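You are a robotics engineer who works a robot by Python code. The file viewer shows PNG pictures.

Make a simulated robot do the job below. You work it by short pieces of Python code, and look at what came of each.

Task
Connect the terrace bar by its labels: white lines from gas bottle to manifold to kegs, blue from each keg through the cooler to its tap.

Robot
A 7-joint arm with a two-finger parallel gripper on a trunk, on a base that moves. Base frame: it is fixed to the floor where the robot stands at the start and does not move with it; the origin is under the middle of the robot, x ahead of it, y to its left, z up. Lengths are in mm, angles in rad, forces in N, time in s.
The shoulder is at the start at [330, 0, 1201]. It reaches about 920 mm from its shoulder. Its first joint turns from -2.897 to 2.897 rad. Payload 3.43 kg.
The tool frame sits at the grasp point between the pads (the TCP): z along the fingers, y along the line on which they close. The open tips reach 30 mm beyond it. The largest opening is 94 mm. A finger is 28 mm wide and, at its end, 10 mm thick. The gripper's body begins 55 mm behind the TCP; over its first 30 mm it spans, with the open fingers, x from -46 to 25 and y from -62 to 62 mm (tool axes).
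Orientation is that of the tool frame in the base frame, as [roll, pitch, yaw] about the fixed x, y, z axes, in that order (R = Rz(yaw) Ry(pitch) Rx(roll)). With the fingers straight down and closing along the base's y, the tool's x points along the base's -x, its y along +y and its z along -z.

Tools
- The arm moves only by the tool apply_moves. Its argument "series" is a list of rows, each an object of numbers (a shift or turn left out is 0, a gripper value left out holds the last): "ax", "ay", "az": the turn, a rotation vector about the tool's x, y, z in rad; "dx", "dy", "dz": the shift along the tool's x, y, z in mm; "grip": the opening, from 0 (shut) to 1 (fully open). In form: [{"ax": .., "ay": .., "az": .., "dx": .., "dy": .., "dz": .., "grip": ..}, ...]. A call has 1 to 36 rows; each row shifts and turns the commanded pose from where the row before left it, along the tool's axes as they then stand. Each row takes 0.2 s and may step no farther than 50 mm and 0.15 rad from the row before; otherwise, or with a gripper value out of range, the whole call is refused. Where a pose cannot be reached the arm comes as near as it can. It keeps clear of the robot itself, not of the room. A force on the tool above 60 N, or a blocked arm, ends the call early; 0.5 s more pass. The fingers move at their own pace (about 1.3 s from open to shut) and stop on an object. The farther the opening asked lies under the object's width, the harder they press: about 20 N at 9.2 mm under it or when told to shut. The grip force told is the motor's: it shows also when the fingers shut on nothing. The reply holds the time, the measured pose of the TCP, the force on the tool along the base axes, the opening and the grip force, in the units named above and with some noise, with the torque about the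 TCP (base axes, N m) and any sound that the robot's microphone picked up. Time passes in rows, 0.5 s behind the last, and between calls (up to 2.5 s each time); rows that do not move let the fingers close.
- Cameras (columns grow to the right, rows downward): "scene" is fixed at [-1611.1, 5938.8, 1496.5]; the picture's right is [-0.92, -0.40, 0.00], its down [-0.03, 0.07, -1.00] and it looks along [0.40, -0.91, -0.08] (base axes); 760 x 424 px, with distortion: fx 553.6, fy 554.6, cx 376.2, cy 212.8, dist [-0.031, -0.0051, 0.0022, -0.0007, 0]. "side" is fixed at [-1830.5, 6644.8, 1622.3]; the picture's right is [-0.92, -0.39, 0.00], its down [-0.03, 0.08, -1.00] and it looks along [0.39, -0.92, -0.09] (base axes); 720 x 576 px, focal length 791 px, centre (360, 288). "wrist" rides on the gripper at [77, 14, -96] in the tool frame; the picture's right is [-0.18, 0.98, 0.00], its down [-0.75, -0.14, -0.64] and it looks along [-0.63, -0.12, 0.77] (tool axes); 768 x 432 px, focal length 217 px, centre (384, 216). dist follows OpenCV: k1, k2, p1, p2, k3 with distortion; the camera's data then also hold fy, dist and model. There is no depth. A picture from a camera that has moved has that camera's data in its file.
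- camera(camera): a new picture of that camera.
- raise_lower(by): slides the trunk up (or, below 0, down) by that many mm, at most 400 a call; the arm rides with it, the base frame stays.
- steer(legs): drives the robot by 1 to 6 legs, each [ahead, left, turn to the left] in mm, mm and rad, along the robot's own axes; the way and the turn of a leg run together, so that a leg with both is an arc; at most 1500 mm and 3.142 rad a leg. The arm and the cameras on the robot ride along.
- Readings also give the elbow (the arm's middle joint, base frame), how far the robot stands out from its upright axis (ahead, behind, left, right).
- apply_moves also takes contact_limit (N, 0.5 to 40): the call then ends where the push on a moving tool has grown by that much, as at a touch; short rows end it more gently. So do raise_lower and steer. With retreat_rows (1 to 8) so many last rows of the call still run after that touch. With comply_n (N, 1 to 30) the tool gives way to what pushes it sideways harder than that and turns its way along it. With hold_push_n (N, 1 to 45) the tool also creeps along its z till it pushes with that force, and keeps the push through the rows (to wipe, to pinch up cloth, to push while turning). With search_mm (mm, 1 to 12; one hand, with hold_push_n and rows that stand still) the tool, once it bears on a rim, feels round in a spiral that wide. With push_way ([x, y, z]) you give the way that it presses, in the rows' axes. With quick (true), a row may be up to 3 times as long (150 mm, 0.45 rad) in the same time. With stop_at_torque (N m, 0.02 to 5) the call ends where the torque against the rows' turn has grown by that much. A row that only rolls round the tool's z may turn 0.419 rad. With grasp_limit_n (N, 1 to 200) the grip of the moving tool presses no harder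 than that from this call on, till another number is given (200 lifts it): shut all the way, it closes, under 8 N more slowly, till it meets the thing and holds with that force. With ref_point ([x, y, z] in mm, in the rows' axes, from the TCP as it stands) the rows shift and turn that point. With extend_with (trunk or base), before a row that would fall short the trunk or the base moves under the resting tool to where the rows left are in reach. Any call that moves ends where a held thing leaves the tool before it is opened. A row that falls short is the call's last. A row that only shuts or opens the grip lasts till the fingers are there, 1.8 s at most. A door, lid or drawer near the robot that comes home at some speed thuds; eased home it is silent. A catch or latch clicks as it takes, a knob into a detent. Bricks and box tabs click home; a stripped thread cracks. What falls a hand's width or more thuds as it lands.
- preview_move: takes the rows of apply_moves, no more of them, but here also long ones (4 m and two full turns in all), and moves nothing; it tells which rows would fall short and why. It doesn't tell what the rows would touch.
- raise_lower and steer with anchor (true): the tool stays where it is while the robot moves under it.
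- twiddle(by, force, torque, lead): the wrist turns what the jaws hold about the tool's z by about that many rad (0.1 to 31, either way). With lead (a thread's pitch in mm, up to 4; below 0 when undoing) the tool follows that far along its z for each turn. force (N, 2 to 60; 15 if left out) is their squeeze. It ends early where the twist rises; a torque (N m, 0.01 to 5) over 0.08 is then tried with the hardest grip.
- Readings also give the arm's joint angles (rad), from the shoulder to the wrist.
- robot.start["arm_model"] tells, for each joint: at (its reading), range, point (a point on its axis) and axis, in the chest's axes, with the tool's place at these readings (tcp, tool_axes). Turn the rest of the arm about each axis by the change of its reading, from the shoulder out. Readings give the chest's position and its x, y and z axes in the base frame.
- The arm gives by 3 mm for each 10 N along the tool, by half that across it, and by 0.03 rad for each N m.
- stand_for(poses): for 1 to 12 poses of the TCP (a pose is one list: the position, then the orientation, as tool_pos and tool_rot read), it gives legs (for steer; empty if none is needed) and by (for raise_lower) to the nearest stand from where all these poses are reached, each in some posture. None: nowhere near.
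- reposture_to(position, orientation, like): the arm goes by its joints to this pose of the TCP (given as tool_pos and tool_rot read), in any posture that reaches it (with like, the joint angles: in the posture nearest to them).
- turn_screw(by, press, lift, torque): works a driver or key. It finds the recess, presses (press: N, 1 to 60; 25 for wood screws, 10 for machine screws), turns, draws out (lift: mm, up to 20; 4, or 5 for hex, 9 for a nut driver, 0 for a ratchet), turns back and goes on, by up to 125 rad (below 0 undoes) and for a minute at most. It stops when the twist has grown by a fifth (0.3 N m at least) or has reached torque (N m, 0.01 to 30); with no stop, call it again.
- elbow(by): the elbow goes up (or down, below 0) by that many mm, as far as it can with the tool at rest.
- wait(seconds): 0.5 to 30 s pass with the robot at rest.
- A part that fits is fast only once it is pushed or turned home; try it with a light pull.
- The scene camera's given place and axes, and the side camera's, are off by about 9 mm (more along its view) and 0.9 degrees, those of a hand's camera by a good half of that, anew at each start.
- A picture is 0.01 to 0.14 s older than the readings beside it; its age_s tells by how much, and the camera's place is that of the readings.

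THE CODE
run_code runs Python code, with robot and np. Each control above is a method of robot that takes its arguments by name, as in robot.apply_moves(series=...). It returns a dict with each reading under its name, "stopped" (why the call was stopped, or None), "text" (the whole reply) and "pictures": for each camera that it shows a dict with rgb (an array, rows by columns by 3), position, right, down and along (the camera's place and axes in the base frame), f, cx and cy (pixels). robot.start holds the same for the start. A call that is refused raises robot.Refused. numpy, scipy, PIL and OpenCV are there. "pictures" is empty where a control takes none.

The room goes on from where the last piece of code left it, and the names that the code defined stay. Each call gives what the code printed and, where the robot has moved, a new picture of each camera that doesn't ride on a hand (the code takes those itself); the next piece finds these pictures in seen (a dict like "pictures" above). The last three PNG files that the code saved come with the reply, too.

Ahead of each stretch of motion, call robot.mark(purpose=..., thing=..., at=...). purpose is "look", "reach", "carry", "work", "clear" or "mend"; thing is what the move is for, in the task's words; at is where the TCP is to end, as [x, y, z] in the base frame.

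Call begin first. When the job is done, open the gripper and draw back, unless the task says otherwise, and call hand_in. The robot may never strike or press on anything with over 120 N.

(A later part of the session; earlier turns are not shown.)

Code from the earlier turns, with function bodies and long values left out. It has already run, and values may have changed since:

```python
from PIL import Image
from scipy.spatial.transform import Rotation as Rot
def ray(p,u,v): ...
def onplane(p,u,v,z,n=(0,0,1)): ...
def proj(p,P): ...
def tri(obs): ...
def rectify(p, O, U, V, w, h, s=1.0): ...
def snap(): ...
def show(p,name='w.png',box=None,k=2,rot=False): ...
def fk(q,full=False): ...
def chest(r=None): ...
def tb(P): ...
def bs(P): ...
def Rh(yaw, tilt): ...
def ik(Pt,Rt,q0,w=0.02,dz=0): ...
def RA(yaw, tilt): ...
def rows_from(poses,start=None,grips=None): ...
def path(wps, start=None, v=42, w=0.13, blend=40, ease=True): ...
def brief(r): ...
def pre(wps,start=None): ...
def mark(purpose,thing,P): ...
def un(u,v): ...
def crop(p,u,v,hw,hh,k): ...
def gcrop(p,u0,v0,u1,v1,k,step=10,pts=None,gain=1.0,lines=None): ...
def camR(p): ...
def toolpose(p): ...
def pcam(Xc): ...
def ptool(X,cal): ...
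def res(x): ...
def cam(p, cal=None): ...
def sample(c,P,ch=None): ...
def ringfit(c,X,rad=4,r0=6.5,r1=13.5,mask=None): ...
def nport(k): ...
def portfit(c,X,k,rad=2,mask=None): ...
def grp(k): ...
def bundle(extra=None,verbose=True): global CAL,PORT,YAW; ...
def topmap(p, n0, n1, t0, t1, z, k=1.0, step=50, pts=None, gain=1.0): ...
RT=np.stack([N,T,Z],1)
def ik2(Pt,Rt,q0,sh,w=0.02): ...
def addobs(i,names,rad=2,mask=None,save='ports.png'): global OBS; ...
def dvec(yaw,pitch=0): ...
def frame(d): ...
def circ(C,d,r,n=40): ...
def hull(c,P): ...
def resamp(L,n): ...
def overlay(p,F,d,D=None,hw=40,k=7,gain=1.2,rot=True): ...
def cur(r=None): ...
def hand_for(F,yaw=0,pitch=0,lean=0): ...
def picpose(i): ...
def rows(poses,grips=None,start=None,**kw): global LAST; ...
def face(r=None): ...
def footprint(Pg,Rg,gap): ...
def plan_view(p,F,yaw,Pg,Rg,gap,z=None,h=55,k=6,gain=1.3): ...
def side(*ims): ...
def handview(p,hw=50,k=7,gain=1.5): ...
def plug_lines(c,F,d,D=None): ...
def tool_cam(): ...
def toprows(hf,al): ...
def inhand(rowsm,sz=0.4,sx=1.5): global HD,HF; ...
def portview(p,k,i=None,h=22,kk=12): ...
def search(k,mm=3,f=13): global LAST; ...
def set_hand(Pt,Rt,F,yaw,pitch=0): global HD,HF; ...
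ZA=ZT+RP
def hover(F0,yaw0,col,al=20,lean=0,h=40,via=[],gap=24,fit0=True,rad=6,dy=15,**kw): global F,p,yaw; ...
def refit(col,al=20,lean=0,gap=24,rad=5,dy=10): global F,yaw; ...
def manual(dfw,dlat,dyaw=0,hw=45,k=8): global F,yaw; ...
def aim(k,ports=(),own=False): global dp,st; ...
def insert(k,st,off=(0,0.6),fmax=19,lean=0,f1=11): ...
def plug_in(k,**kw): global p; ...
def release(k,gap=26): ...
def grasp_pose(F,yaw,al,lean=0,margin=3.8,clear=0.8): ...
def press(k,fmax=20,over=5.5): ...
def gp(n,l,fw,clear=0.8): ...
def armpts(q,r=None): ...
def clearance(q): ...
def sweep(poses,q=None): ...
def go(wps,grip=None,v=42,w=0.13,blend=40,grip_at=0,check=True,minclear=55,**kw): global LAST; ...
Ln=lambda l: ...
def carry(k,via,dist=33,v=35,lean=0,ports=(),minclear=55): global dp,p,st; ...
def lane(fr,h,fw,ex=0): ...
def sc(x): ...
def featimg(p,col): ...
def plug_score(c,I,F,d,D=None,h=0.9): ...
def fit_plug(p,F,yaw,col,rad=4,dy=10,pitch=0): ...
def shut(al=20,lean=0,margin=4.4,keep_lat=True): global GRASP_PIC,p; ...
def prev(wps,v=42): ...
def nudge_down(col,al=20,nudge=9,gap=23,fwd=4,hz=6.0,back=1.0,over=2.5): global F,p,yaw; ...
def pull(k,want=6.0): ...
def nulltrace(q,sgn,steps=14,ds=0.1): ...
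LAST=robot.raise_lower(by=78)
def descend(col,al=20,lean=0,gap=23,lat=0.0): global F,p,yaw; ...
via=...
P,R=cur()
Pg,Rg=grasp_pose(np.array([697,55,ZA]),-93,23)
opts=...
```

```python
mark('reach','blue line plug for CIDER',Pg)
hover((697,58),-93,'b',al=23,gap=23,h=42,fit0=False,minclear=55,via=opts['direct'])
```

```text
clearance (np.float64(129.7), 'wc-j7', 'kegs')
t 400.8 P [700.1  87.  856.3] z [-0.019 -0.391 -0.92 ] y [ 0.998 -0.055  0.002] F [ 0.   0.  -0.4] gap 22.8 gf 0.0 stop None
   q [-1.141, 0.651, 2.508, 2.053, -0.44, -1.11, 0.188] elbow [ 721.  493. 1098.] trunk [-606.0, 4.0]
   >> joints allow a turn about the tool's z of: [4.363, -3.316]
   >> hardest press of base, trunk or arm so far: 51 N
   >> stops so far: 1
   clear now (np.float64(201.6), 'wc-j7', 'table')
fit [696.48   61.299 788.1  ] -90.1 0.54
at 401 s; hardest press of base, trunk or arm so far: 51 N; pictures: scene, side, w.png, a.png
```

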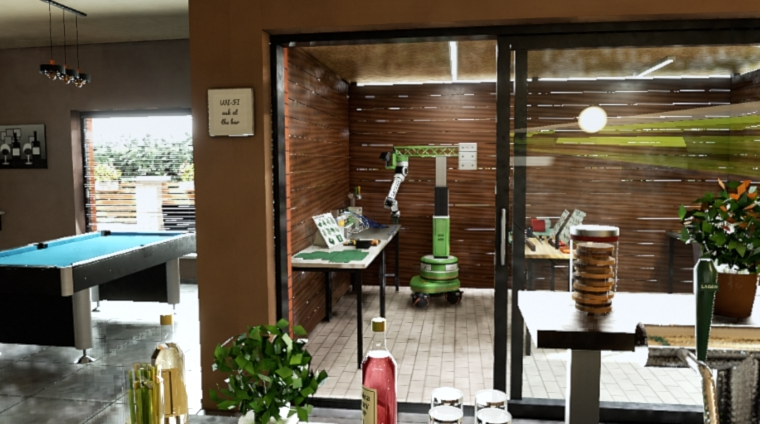

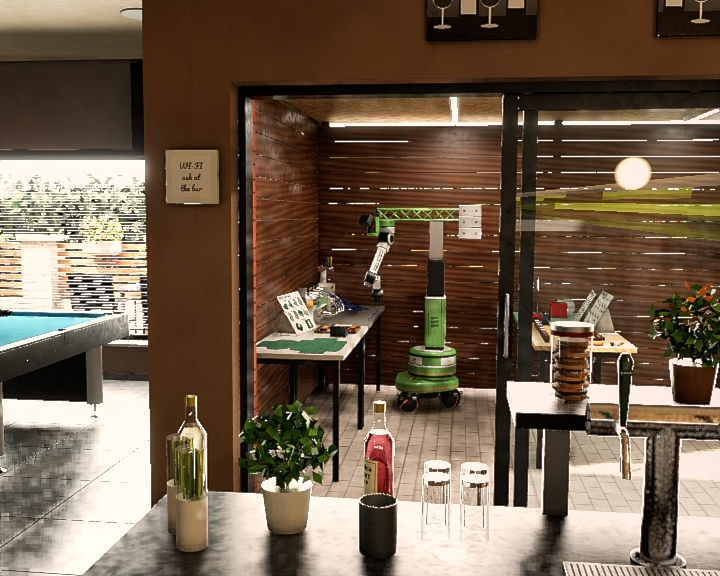

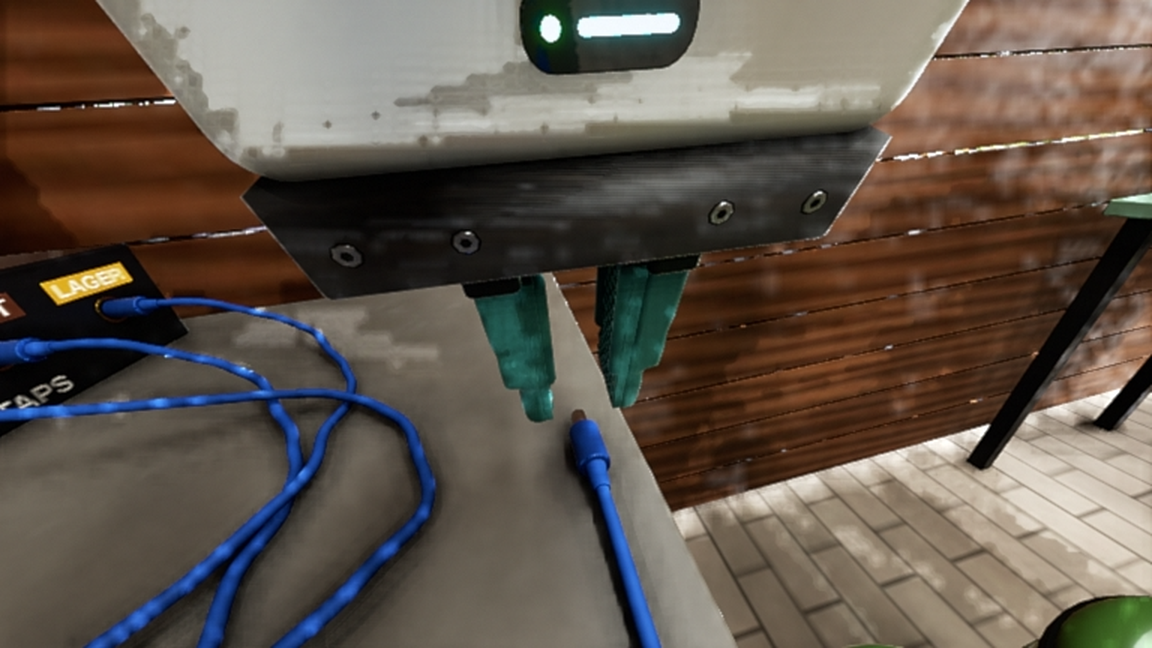

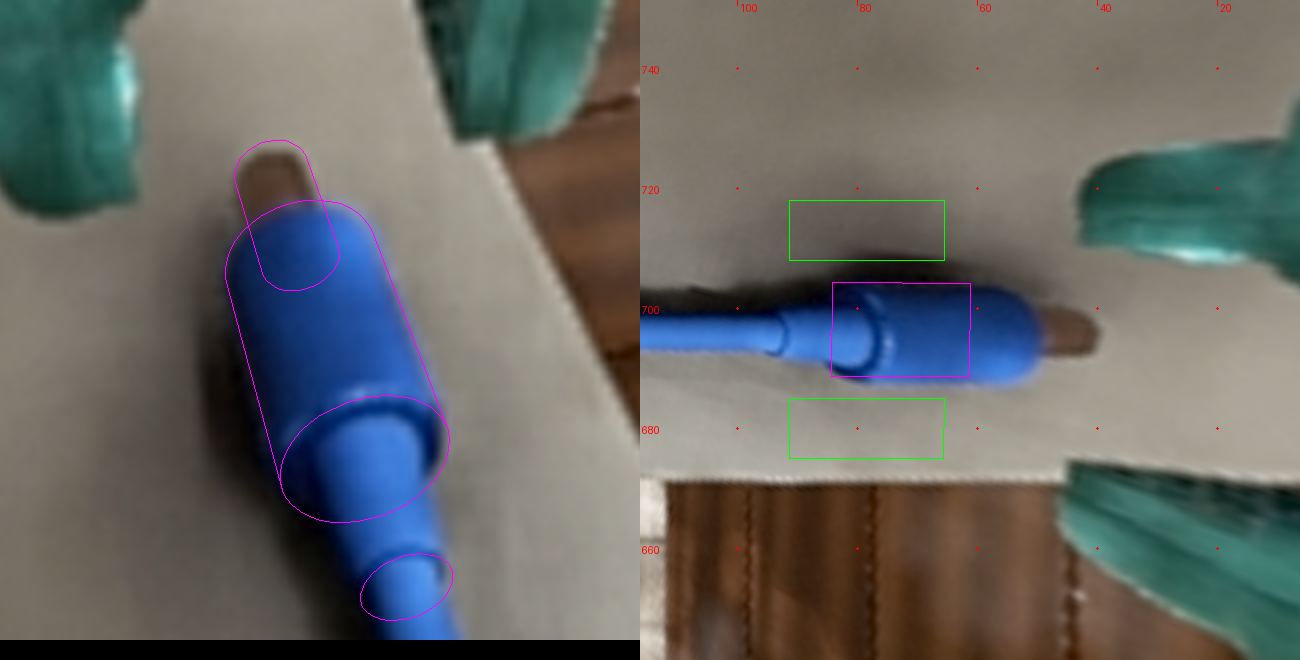

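```python
descend('b',al=23,gap=23)
if not LAST['stopped']: shut(al=23,margin=4.0)
```

```text
t 403.2 P [695.4  89.3 813.6] z [-0.008 -0.396 -0.918] y [ 1.    -0.004 -0.007] F [-0.8 -1.5  1.2] gap 22.9 gf 0.1 stop None
   q [-1.087, 0.649, 2.546, 1.927, -0.396, -0.972, 0.093] elbow [ 724.  489. 1096.] trunk [-606.0, 4.0]
   >> joints allow a turn about the tool's z of: [4.363, -3.142]
   >> hardest press of base, trunk or arm so far: 51 N
   >> stops so far: 1
fit [696.957  61.898 788.1  ] -89.8 0.3 moved [-0.6  0.5] FN 28.4 FZ 25.5 lat 1.3
shift [-0.  0. -0.]
t 403.9 P [695.9  89.7 813.6] z [-0.006 -0.396 -0.918] y [ 1.    -0.003 -0.005] F [ 1.4 -0.6  0.4] gap 14.6 gf 20.0 stop None
   q [-1.089, 0.651, 2.546, 1.927, -0.396, -0.972, 0.093] elbow [ 726.  492. 1094.] trunk [-606.0, 4.0]
   >> mean force: [0.83, -0.54, 1.36]
   >> joints allow a turn about the tool's z of: [4.363, -3.142]
   >> hardest press of base, trunk or arm so far: 51 N
   >> stops so far: 1
hand [-16.089  -0.3    34.603] alpha 23.2 FN 28.4 margin 3.7 FZ 25.5
model rows [200.309 180.785 162.728]
at 404 s; hardest press of base, trunk or arm so far: 51 N; pictures: scene, side, b.png, a.png
```

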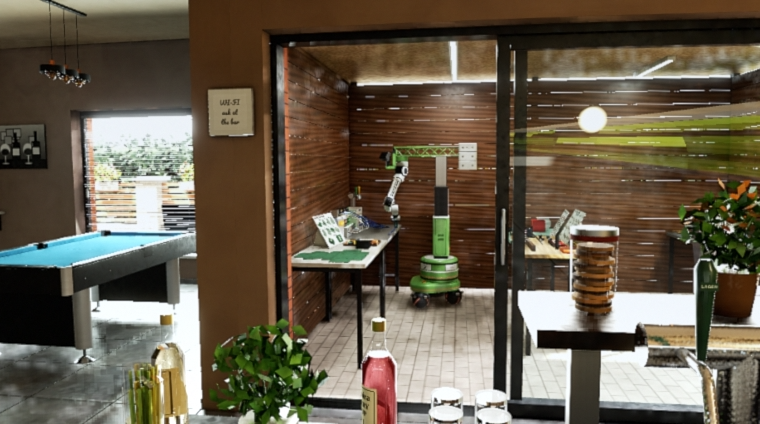

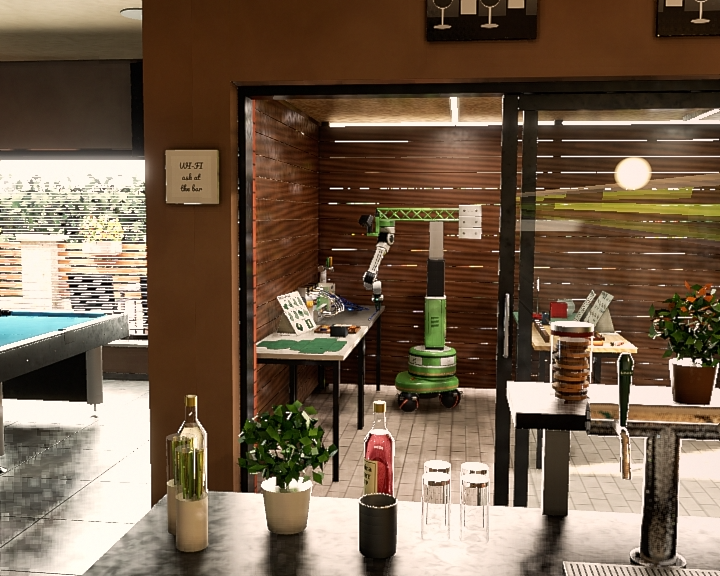

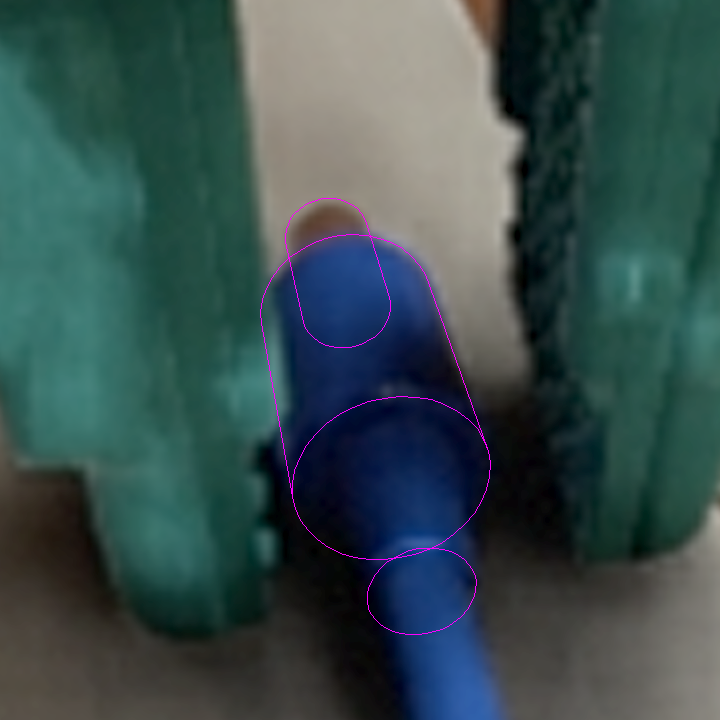

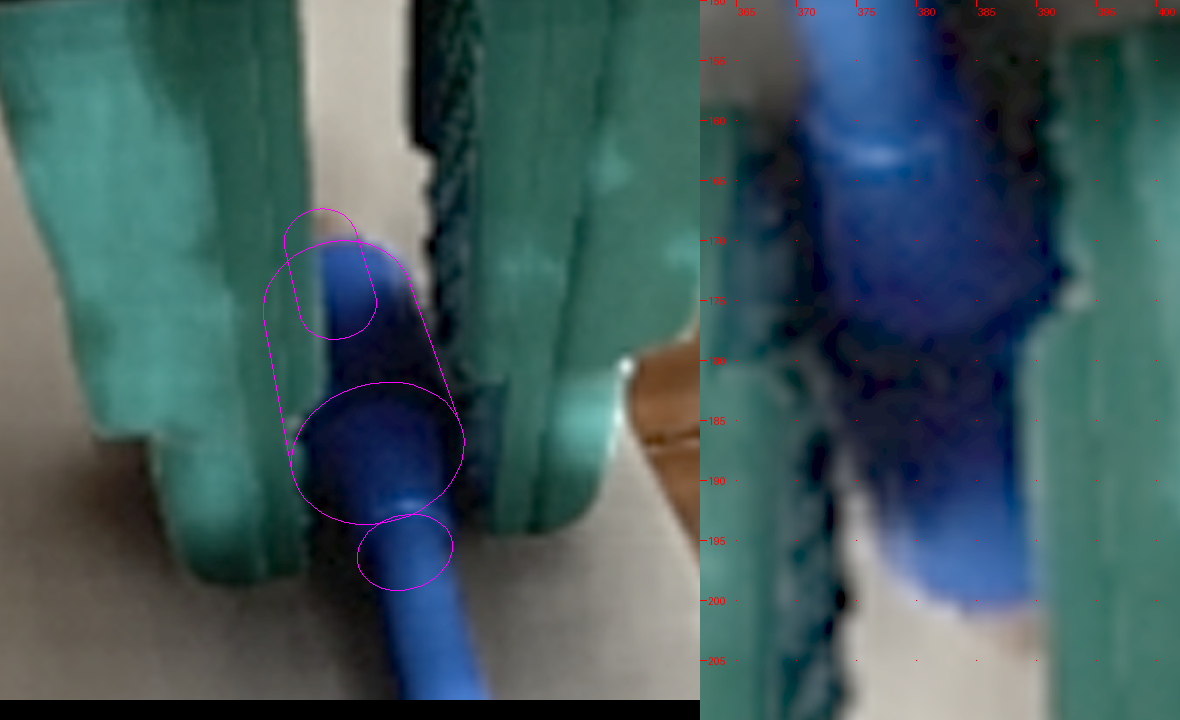

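```python
inhand([200.9,181.3,162.8],sz=0.7);HF[1]=0.1
via=[hand_for([725,52,835],yaw=-90),hand_for([815,55,885],yaw=-82),hand_for([935,115,932],yaw=-45),hand_for([1012,195,924],yaw=-6)]
carry('cin_C',via,ports=[],minclear=55)
```

```text
fwd,up,nose down [ 0.421  0.291 -0.694] res [-0.002 -0.205  0.149]
alpha 22.5 FN 28.5 margin 4.1
home clearance (np.float64(96.2), 'wc-j7', 'cooler')
clearance (np.float64(126.7), 'wc-j7', 'cooler')
t 408.0 P [1013.6  204.7  945. ] z [ 0.382  0.002 -0.924] y [-0.004  1.     0.001] F [-0.8  0.5  0.5] gap 14.6 gf 19.9 stop None
   q [-1.237, 0.295, 1.63, 1.995, -0.124, -1.616, -0.492] elbow [ 684.  411. 1052.] trunk [-606.0, 4.0]
   >> joints allow a turn about the tool's z of: [5.236, -2.793]
   >> hardest press of base, trunk or arm so far: 51 N
   >> stops so far: 1
   clear now (np.float64(126.5), 'wc-j7', 'cooler')
cin_C [1074.521  203.197  919.853] face-port [-31.779   1.324  -0.078] dir [ 1.     0.005 -0.003] dp None
model rows [200.898 181.095 162.949]
at 408 s; hardest press of base, trunk or arm so far: 51 N; pictures: scene, side, w.png, a.png
```

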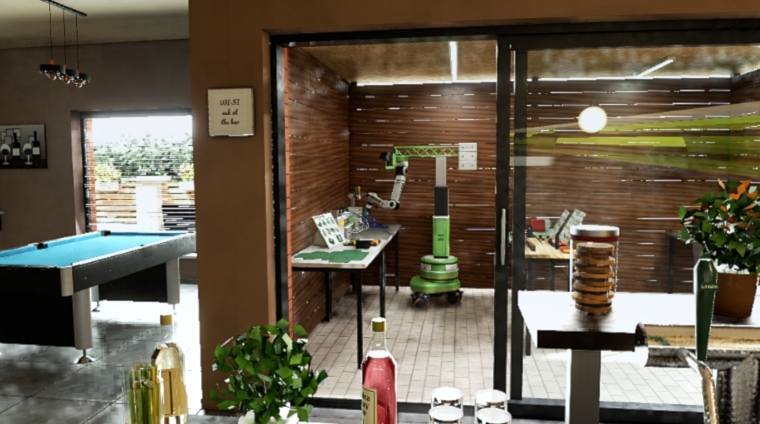

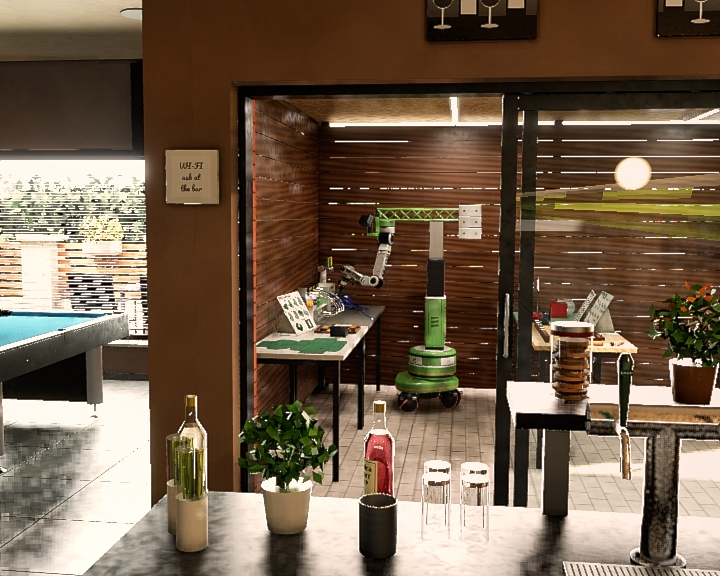

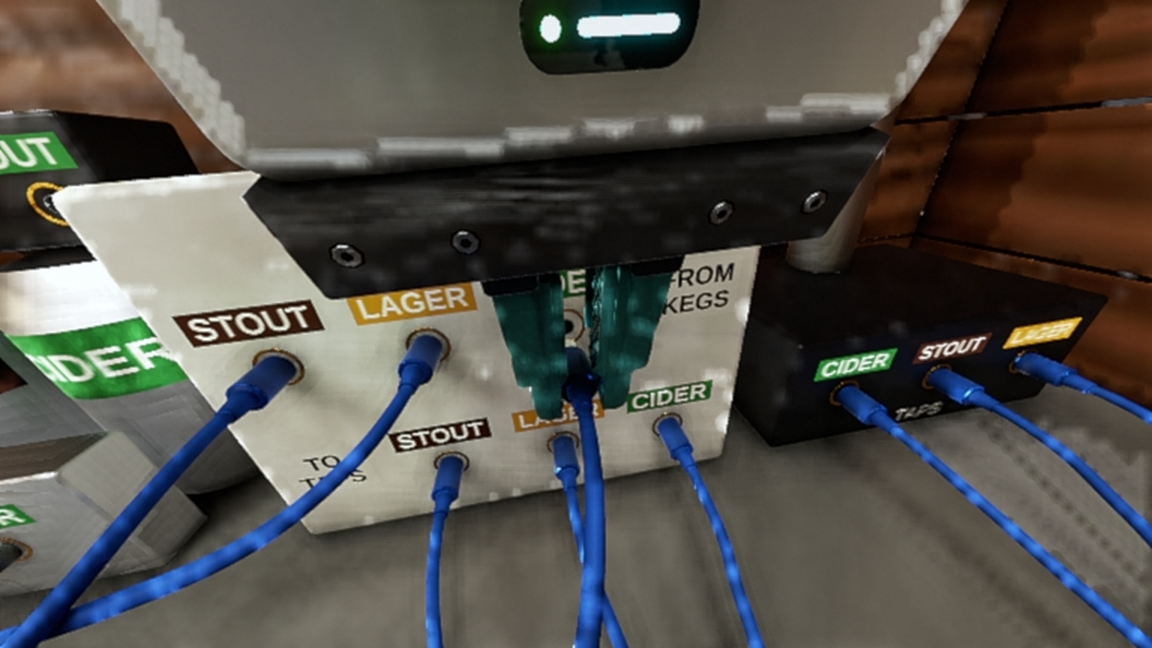

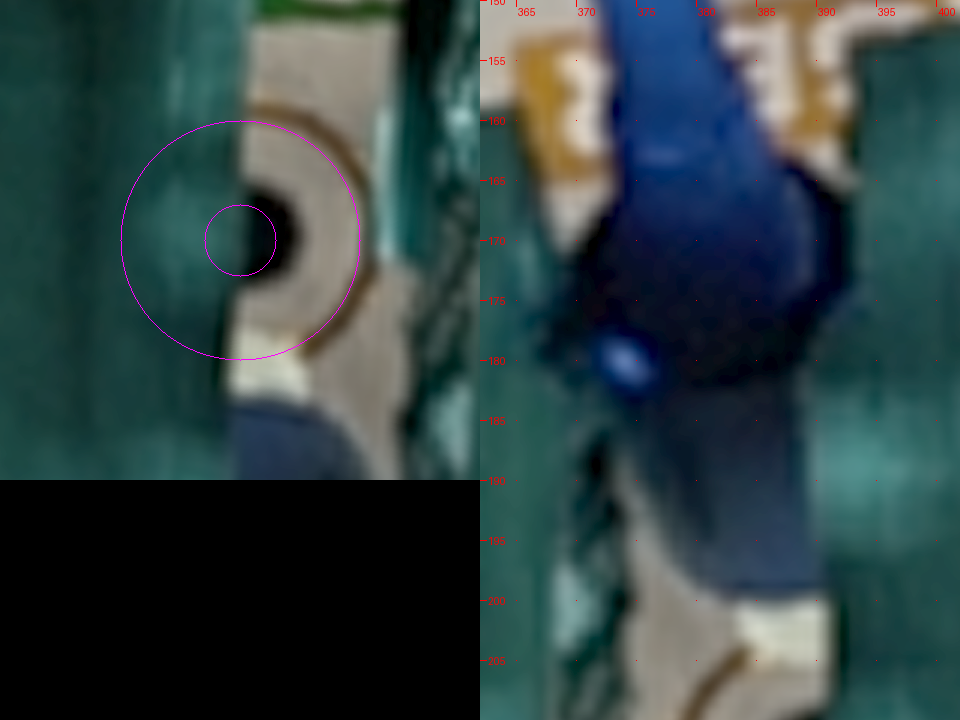

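```python
inhand([200.5,181.7,162.9],sz=0.7);HF[1]=0.1
plug_in('cin_C',off=(-0.6,0.9))
```

```text
fwd,up,nose down [-0.541  0.043  0.866] res [ 0.143 -0.462  0.317]
alpha 23.3 FN 28.4 margin 3.6
t 410.8 P [1039.7  202.1  945.7] z [ 0.386  0.004 -0.923] y [0.001 1.    0.005] F [-6.1  2.9 -2. ] gap 14.6 gf 20.0 stop None
   q [-1.037, 0.29, 1.41, 1.923, -0.122, -1.602, -0.452] elbow [ 698.  399. 1056.] trunk [-606.0, 4.0]
   >> joints allow a turn about the tool's z of: [5.061, -2.793]
   >> hardest press of base, trunk or arm so far: 51 N
   >> stops so far: 1
stage 1: face [-6.8 -0.9  0.5]
t 412.6 P [1046.2  202.3  945.3] z [ 0.382  0.002 -0.924] y [0.003 1.    0.003] F [-17.6   2.1   0.9] gap 14.6 gf 20.1 stop None
   q [-0.983, 0.305, 1.361, 1.897, -0.136, -1.599, -0.456] elbow [ 707.  400. 1061.] trunk [-606.0, 4.0]
   >> joints allow a turn about the tool's z of: [5.061, -2.793]
   >> heard: snap
   >> hardest press of base, trunk or arm so far: 51 N
   >> stops so far: 1
stage 2: face [-0.4 -0.8 -0.1]
t 413.5 P [1045.6  201.9  944.5] z [ 0.4   -0.003 -0.917] y [ 0.006  1.    -0.001] F [ 7.3 -1.3 -2. ] gap 14.6 gf 20.3 stop None
   q [-1.035, 0.29, 1.403, 1.915, -0.12, -1.578, -0.443] elbow [ 703.  400. 1057.] trunk [-606.0, 4.0]
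   >> mean force: [6.26, -0.06, -2.02]
   >> joints allow a turn about the tool's z of: [5.061, -2.793]
   >> hardest press of base, trunk or arm so far: 51 N
   >> stops so far: 1
pull 6.0 face [-0.5 -1.4 -0.3]
OK [ 0.073 -0.16   0.396]
at 414 s; hardest press of base, trunk or arm so far: 51 N; pictures: scene, side, b.png
```

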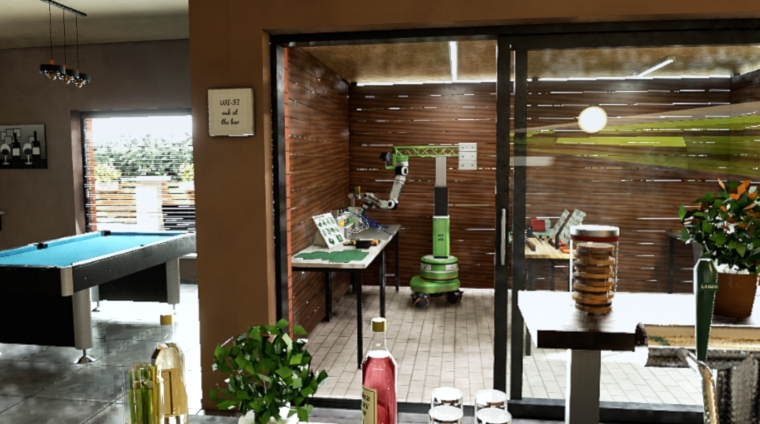

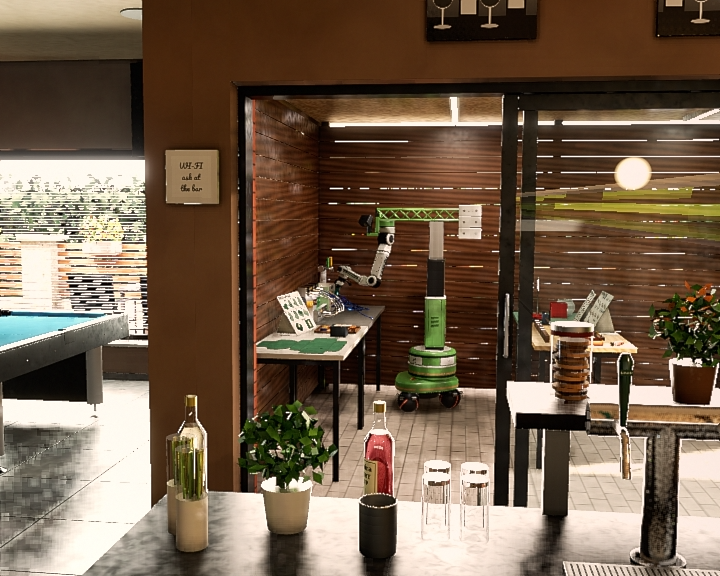

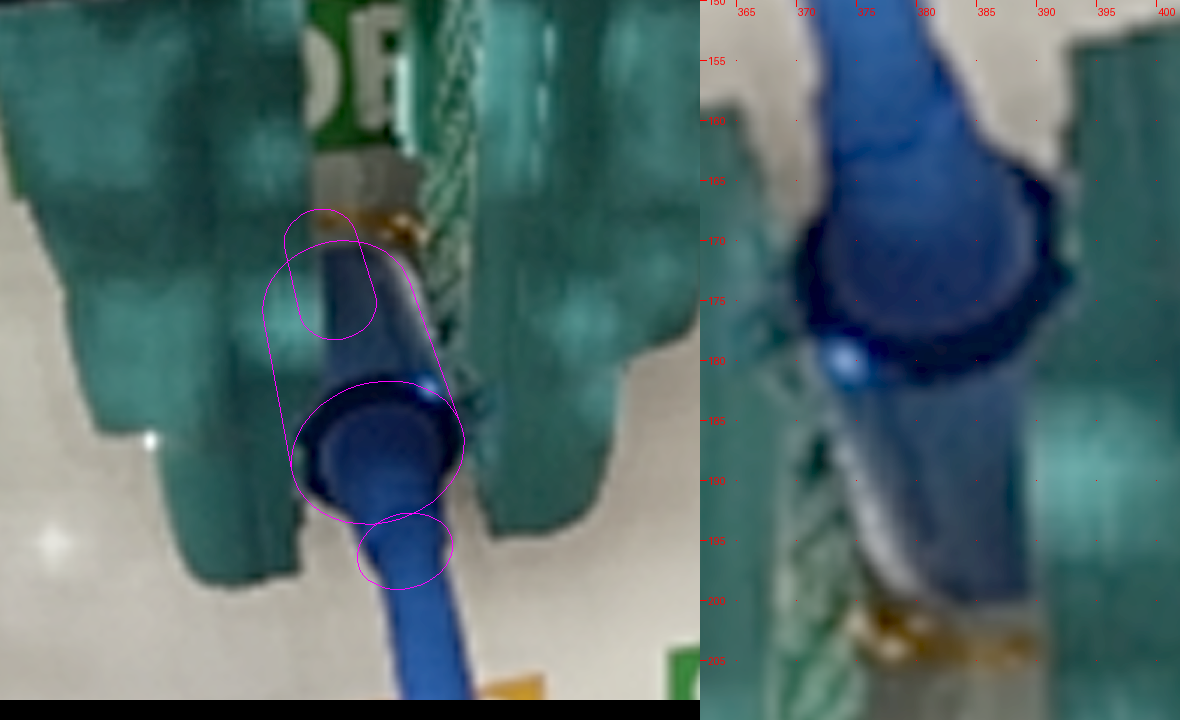

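```python
release('cin_C');P,R=cur()
mark('reach','free end of the CIDER keg line',[720,630,815])
go([(P+[-20,0,55],R),(np.array([895,285,1000]),RA(38,21)),(np.array([775,480,955]),RA(85,18)),(np.array([735,595,915]),RA(102,17))],grip=23/94,minclear=55)
p=snap();show(p,rot=True,k=1.5)
Image.fromarray(topmap(p,640,1000,450,850,ZA,k=2.4,gain=1.3)).save('a.png')
```

```text
t 414.4 P [1045.8  204.   944.6] z [ 0.4    0.002 -0.916] y [-0.001  1.     0.002] F [ 0.7 -0.6 -0.1] gap 25.6 gf 0.1 stop None
   q [-1.035, 0.288, 1.401, 1.913, -0.117, -1.578, -0.447] elbow [ 700.  400. 1056.] trunk [-606.0, 4.0]
   >> joints allow a turn about the tool's z of: [5.061, -2.793]
   >> hardest press of base, trunk or arm so far: 51 N
   >> stops so far: 1
clearance (np.float64(108.3), 'wc-j7', 'cooler')
t 418.4 P [735.1 594.2 913.8] z [-0.063  0.282 -0.957] y [-0.978 -0.207  0.003] F [0.2 1.2 0.2] gap 22.9 gf 0.1 stop None
   q [-2.473, 0.887, 2.1, 2.11, -0.442, -1.58, -1.621] elbow [ 417.  524. 1161.] trunk [-606.0, 4.0]
   >> joints allow a turn about the tool's z of: [2.793, -1.745]
   >> hardest press of base, trunk or arm so far: 51 N
   >> stops so far: 1
   clear now (np.float64(263.0), 'wc-j7', 'table')
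at 418 s; hardest press of base, trunk or arm so far: 51 N; pictures: scene, side, w.png, a.png
```

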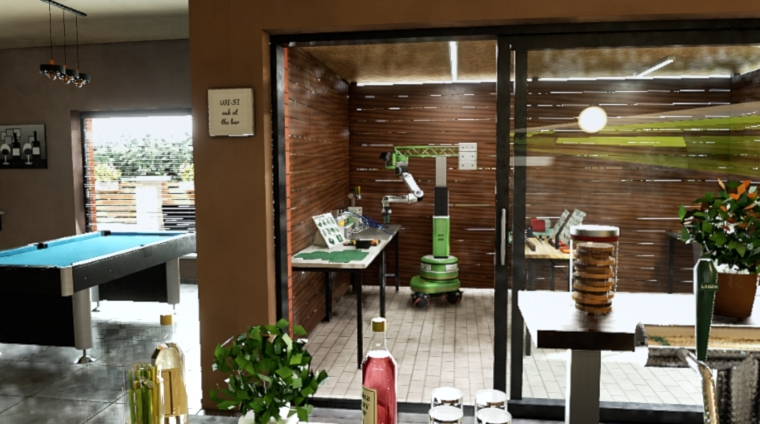

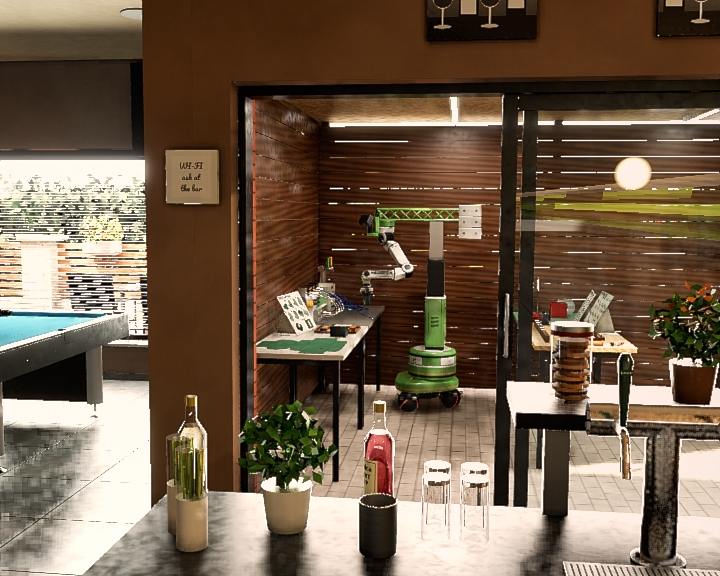

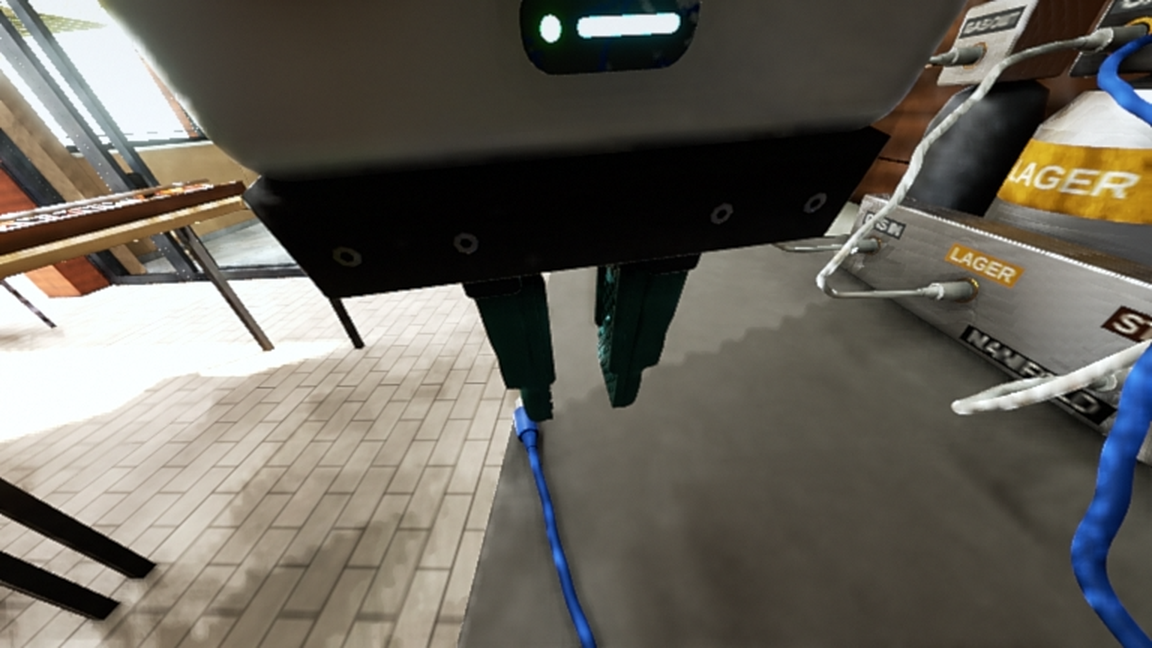

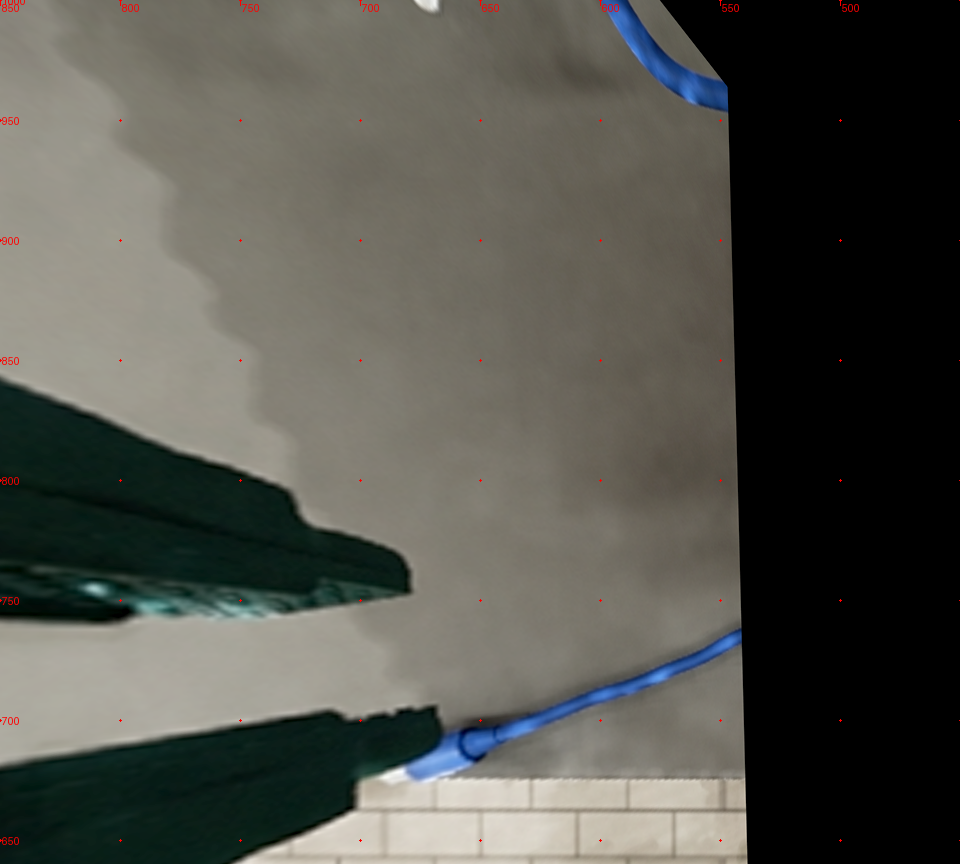

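```python
hover((682,673),110,'b',al=17,gap=25,h=42,fit0=False,minclear=55)
```

```text
clearance (np.float64(203.8), 'wc-j7', 'table')
t 420.0 P [692.6 649.3 857.5] z [-0.096  0.276 -0.956] y [-0.941 -0.339 -0.003] F [-0.7  0.3  0.3] gap 24.5 gf 0.1 stop None
   q [-2.539, 0.878, 2.098, 1.873, -0.44, -1.382, -1.587] elbow [ 408.  509. 1157.] trunk [-606.0, 4.0]
   >> joints allow a turn about the tool's z of: [5.411, -1.745]
   >> hardest press of base, trunk or arm so far: 51 N
   >> stops so far: 1
   clear now (np.float64(205.7), 'wc-j7', 'table')
fit [680.223 675.409 788.1  ] 110.3 0.6
at 420 s; hardest press of base, trunk or arm so far: 51 N; pictures: scene, side, w.png, a.png
```

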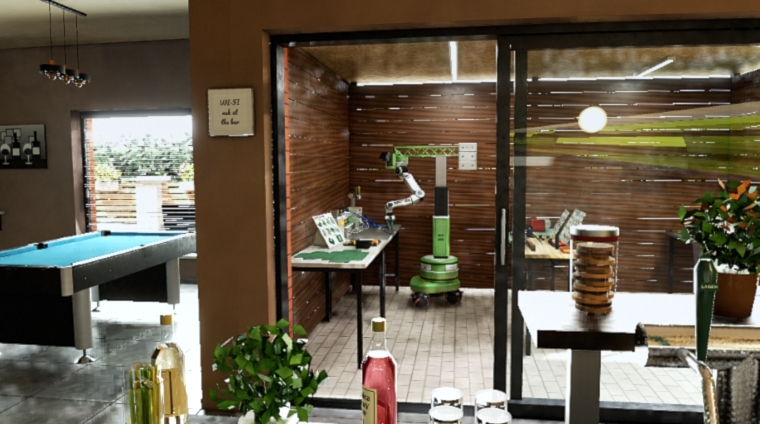

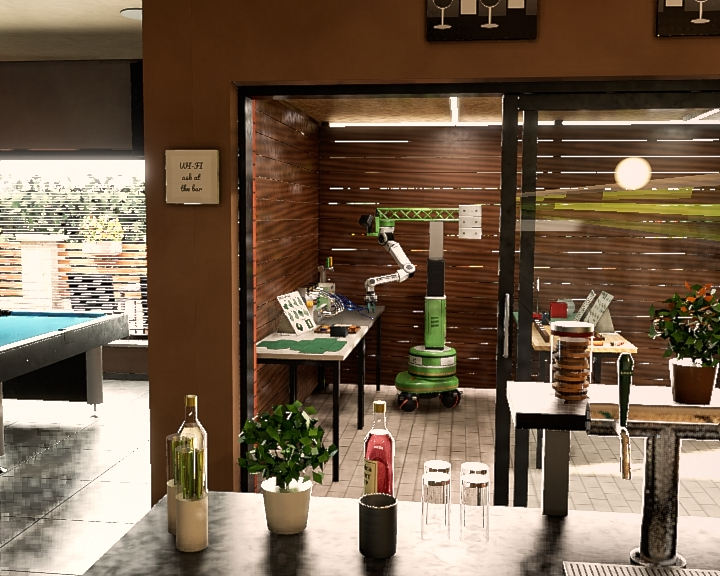

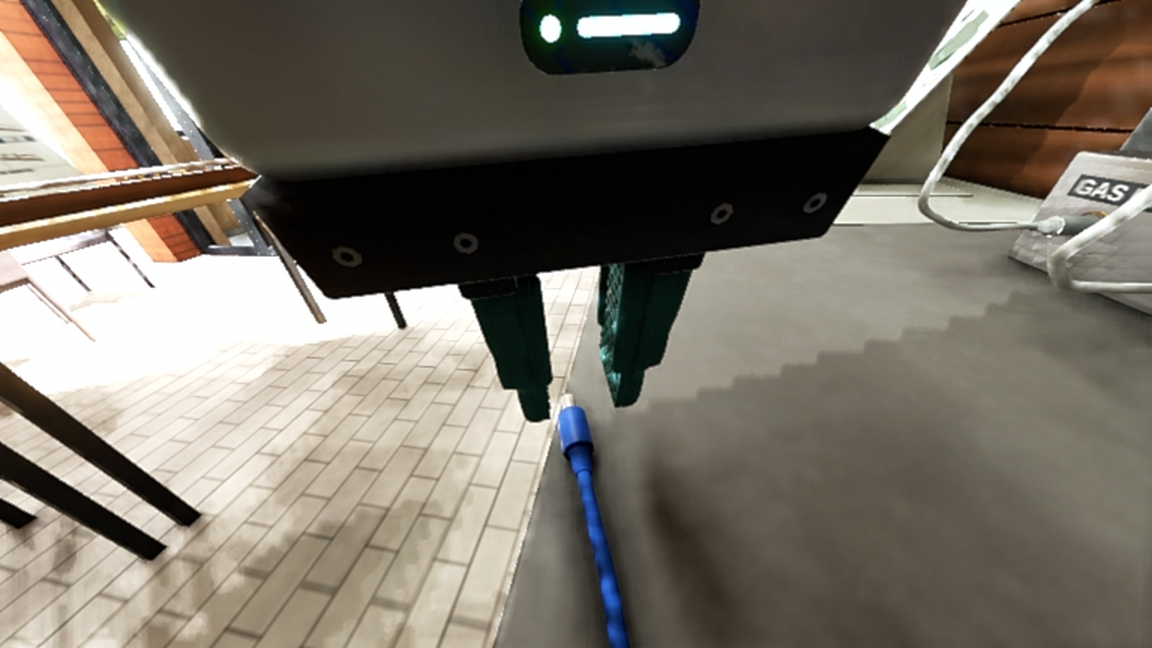

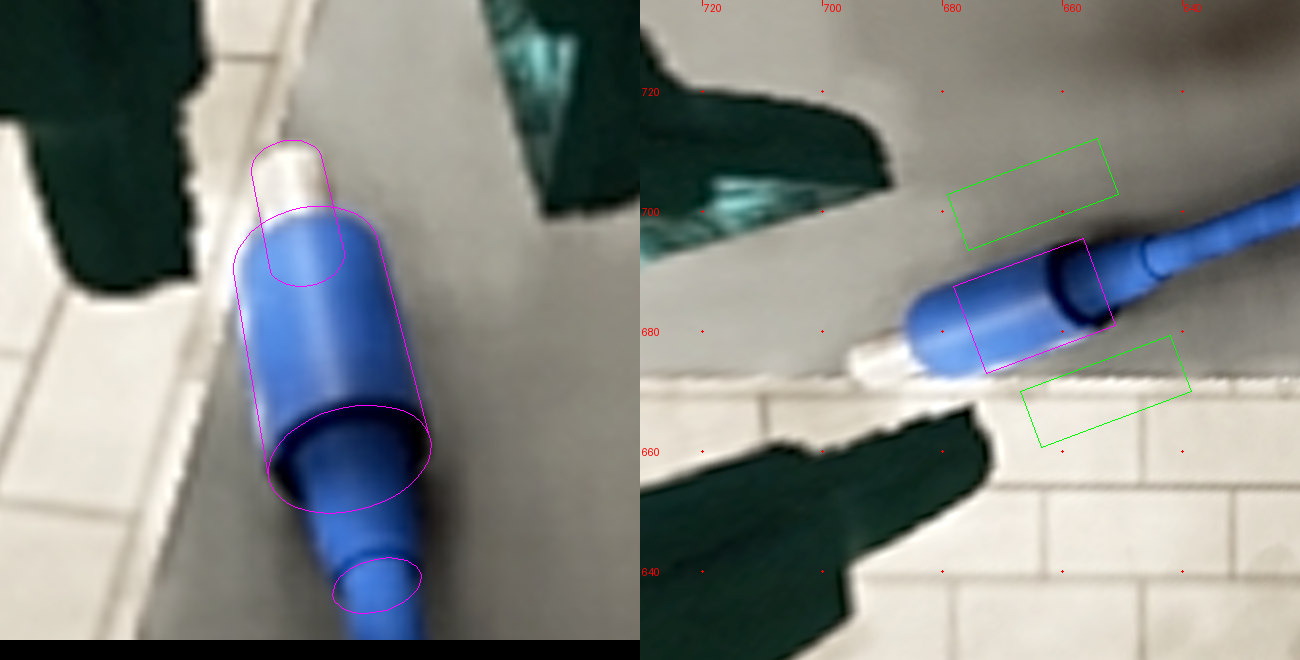

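```python
descend('b',al=17,gap=25,lat=-0.8)
if not LAST['stopped']: shut(al=17,margin=4.3)
```

```text
t 422.4 P [689.1 651.2 813.7] z [-0.1    0.276 -0.956] y [-0.937 -0.349 -0.002] F [-0.3  0.6  1.2] gap 24.5 gf 0.1 stop None
   q [-2.532, 0.827, 2.129, 1.738, -0.396, -1.279, -1.576] elbow [ 417.  502. 1146.] trunk [-606.0, 4.0]
   >> joints allow a turn about the tool's z of: [5.411, -1.745]
   >> hardest press of base, trunk or arm so far: 51 N
   >> stops so far: 1
fit [680.225 675.254 788.1  ] 109.8 0.43 moved [-0.1  0.1] FN 24.1 FZ 24.4 lat -0.6
shift [ 0.813 -2.262 -0.   ]
t 423.5 P [689.9 649.2 811.4] z [-0.106  0.275 -0.956] y [-0.938 -0.348  0.004] F [-0.3 -0.8  1.5] gap 13.7 gf 20.6 stop None
   q [-2.529, 0.826, 2.131, 1.742, -0.391, -1.292, -1.581] elbow [ 417.  505. 1144.] trunk [-606.0, 4.0]
   >> joints allow a turn about the tool's z of: [5.411, -1.745]
   >> hardest press of base, trunk or arm so far: 51 N
   >> stops so far: 1
hand [-18.202  -0.3    31.059] alpha 16.9 FN 26.5 margin 4.3 FZ 24.4
model rows [205.146 182.56  163.187]
at 424 s; hardest press of base, trunk or arm so far: 51 N; pictures: scene, side, b.png, a.png
```

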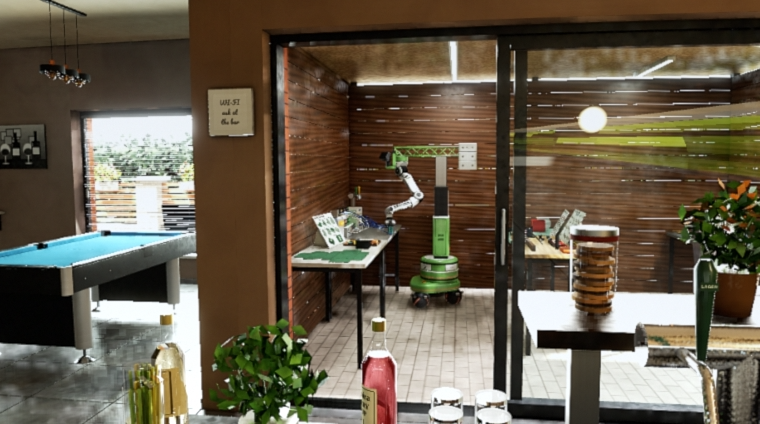

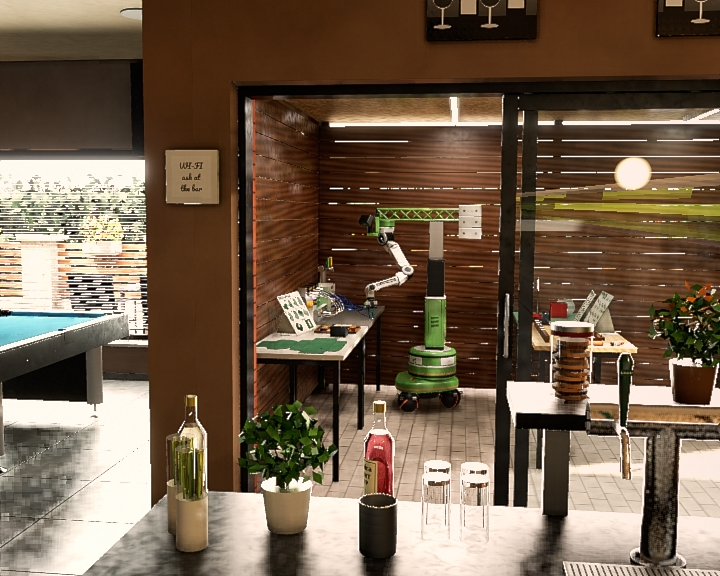

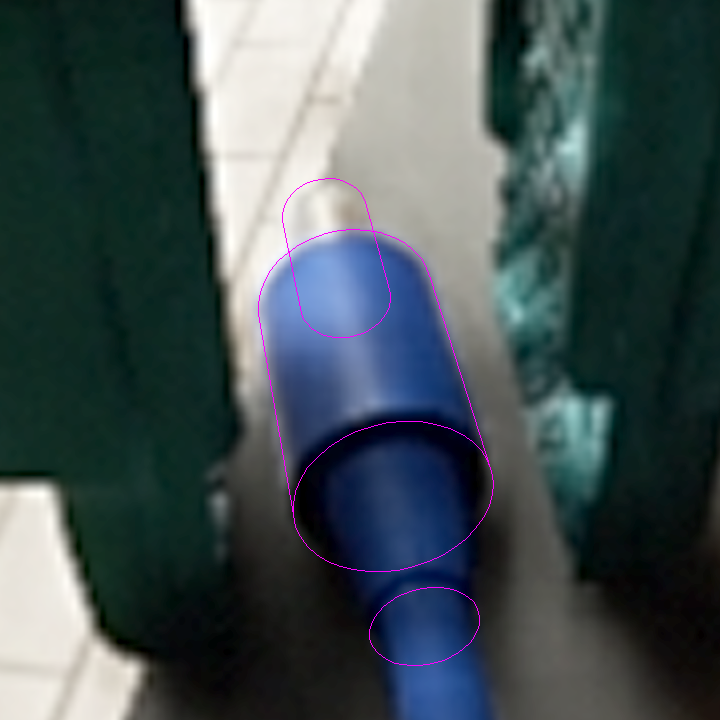

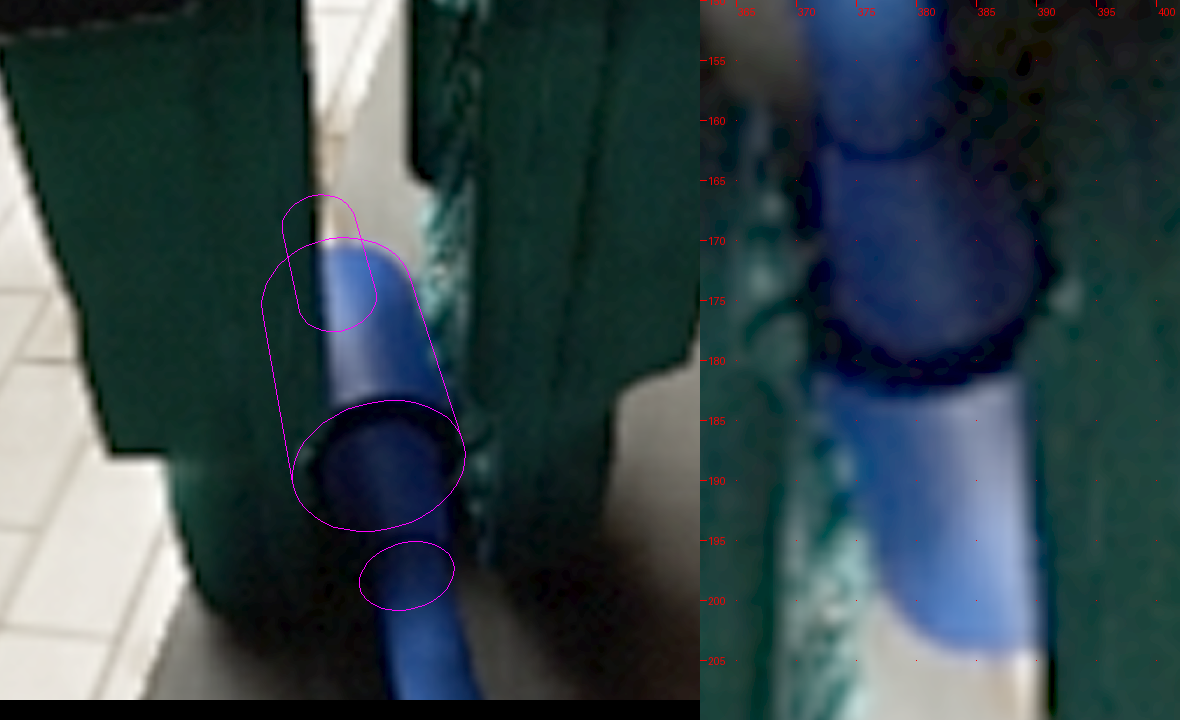

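```python
inhand([204.7,182.7,163.1],sz=0.7);HF[1]=0.1
via=[hand_for([715,662,850],yaw=104),hand_for([845,605,995],yaw=58),hand_for([990,497,1035],yaw=11),hand_for([1088,481,1012],yaw=0)]
print(prev(via+[hand_for(PORT['kC_out']-[33,0,0])],v=35))
carry('kC_out',via,ports=[],minclear=55)
```

```text
fwd,up,nose down [-0.479 -0.058  0.815] res [ 0.071 -0.181  0.126]
alpha 17.7 FN 26.3 margin 3.8
((np.float64(134.0), 'wc-j7', 'kegs'), 'every row is in reach')
home clearance (np.float64(117.5), 'wc-j7', 'kegs')
clearance (np.float64(134.0), 'wc-j7', 'kegs')
t 428.0 P [1096.2  481.  1027.1] z [ 0.308  0.002 -0.951] y [-0.004  1.     0.001] F [-0.3  0.2 -0.2] gap 13.8 gf 19.9 stop None
   q [-1.3, 1.117, 1.621, 1.67, -0.99, -1.283, -0.41] elbow [ 740.  631. 1251.] trunk [-606.0, 4.0]
   >> joints allow a turn about the tool's z of: [2.269, -3.142]
   >> hardest press of base, trunk or arm so far: 51 N
   >> stops so far: 1
   clear now (np.float64(134.5), 'wc-j7', 'kegs')
kC_out [1154.815  480.949 1003.014] face-port [-32.881   1.097   0.918] dir [1.    0.003 0.   ] dp None
model rows [204.771 182.519 163.226]
at 428 s; hardest press of base, trunk or arm so far: 51 N; pictures: scene, side, w.png, a.png
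```

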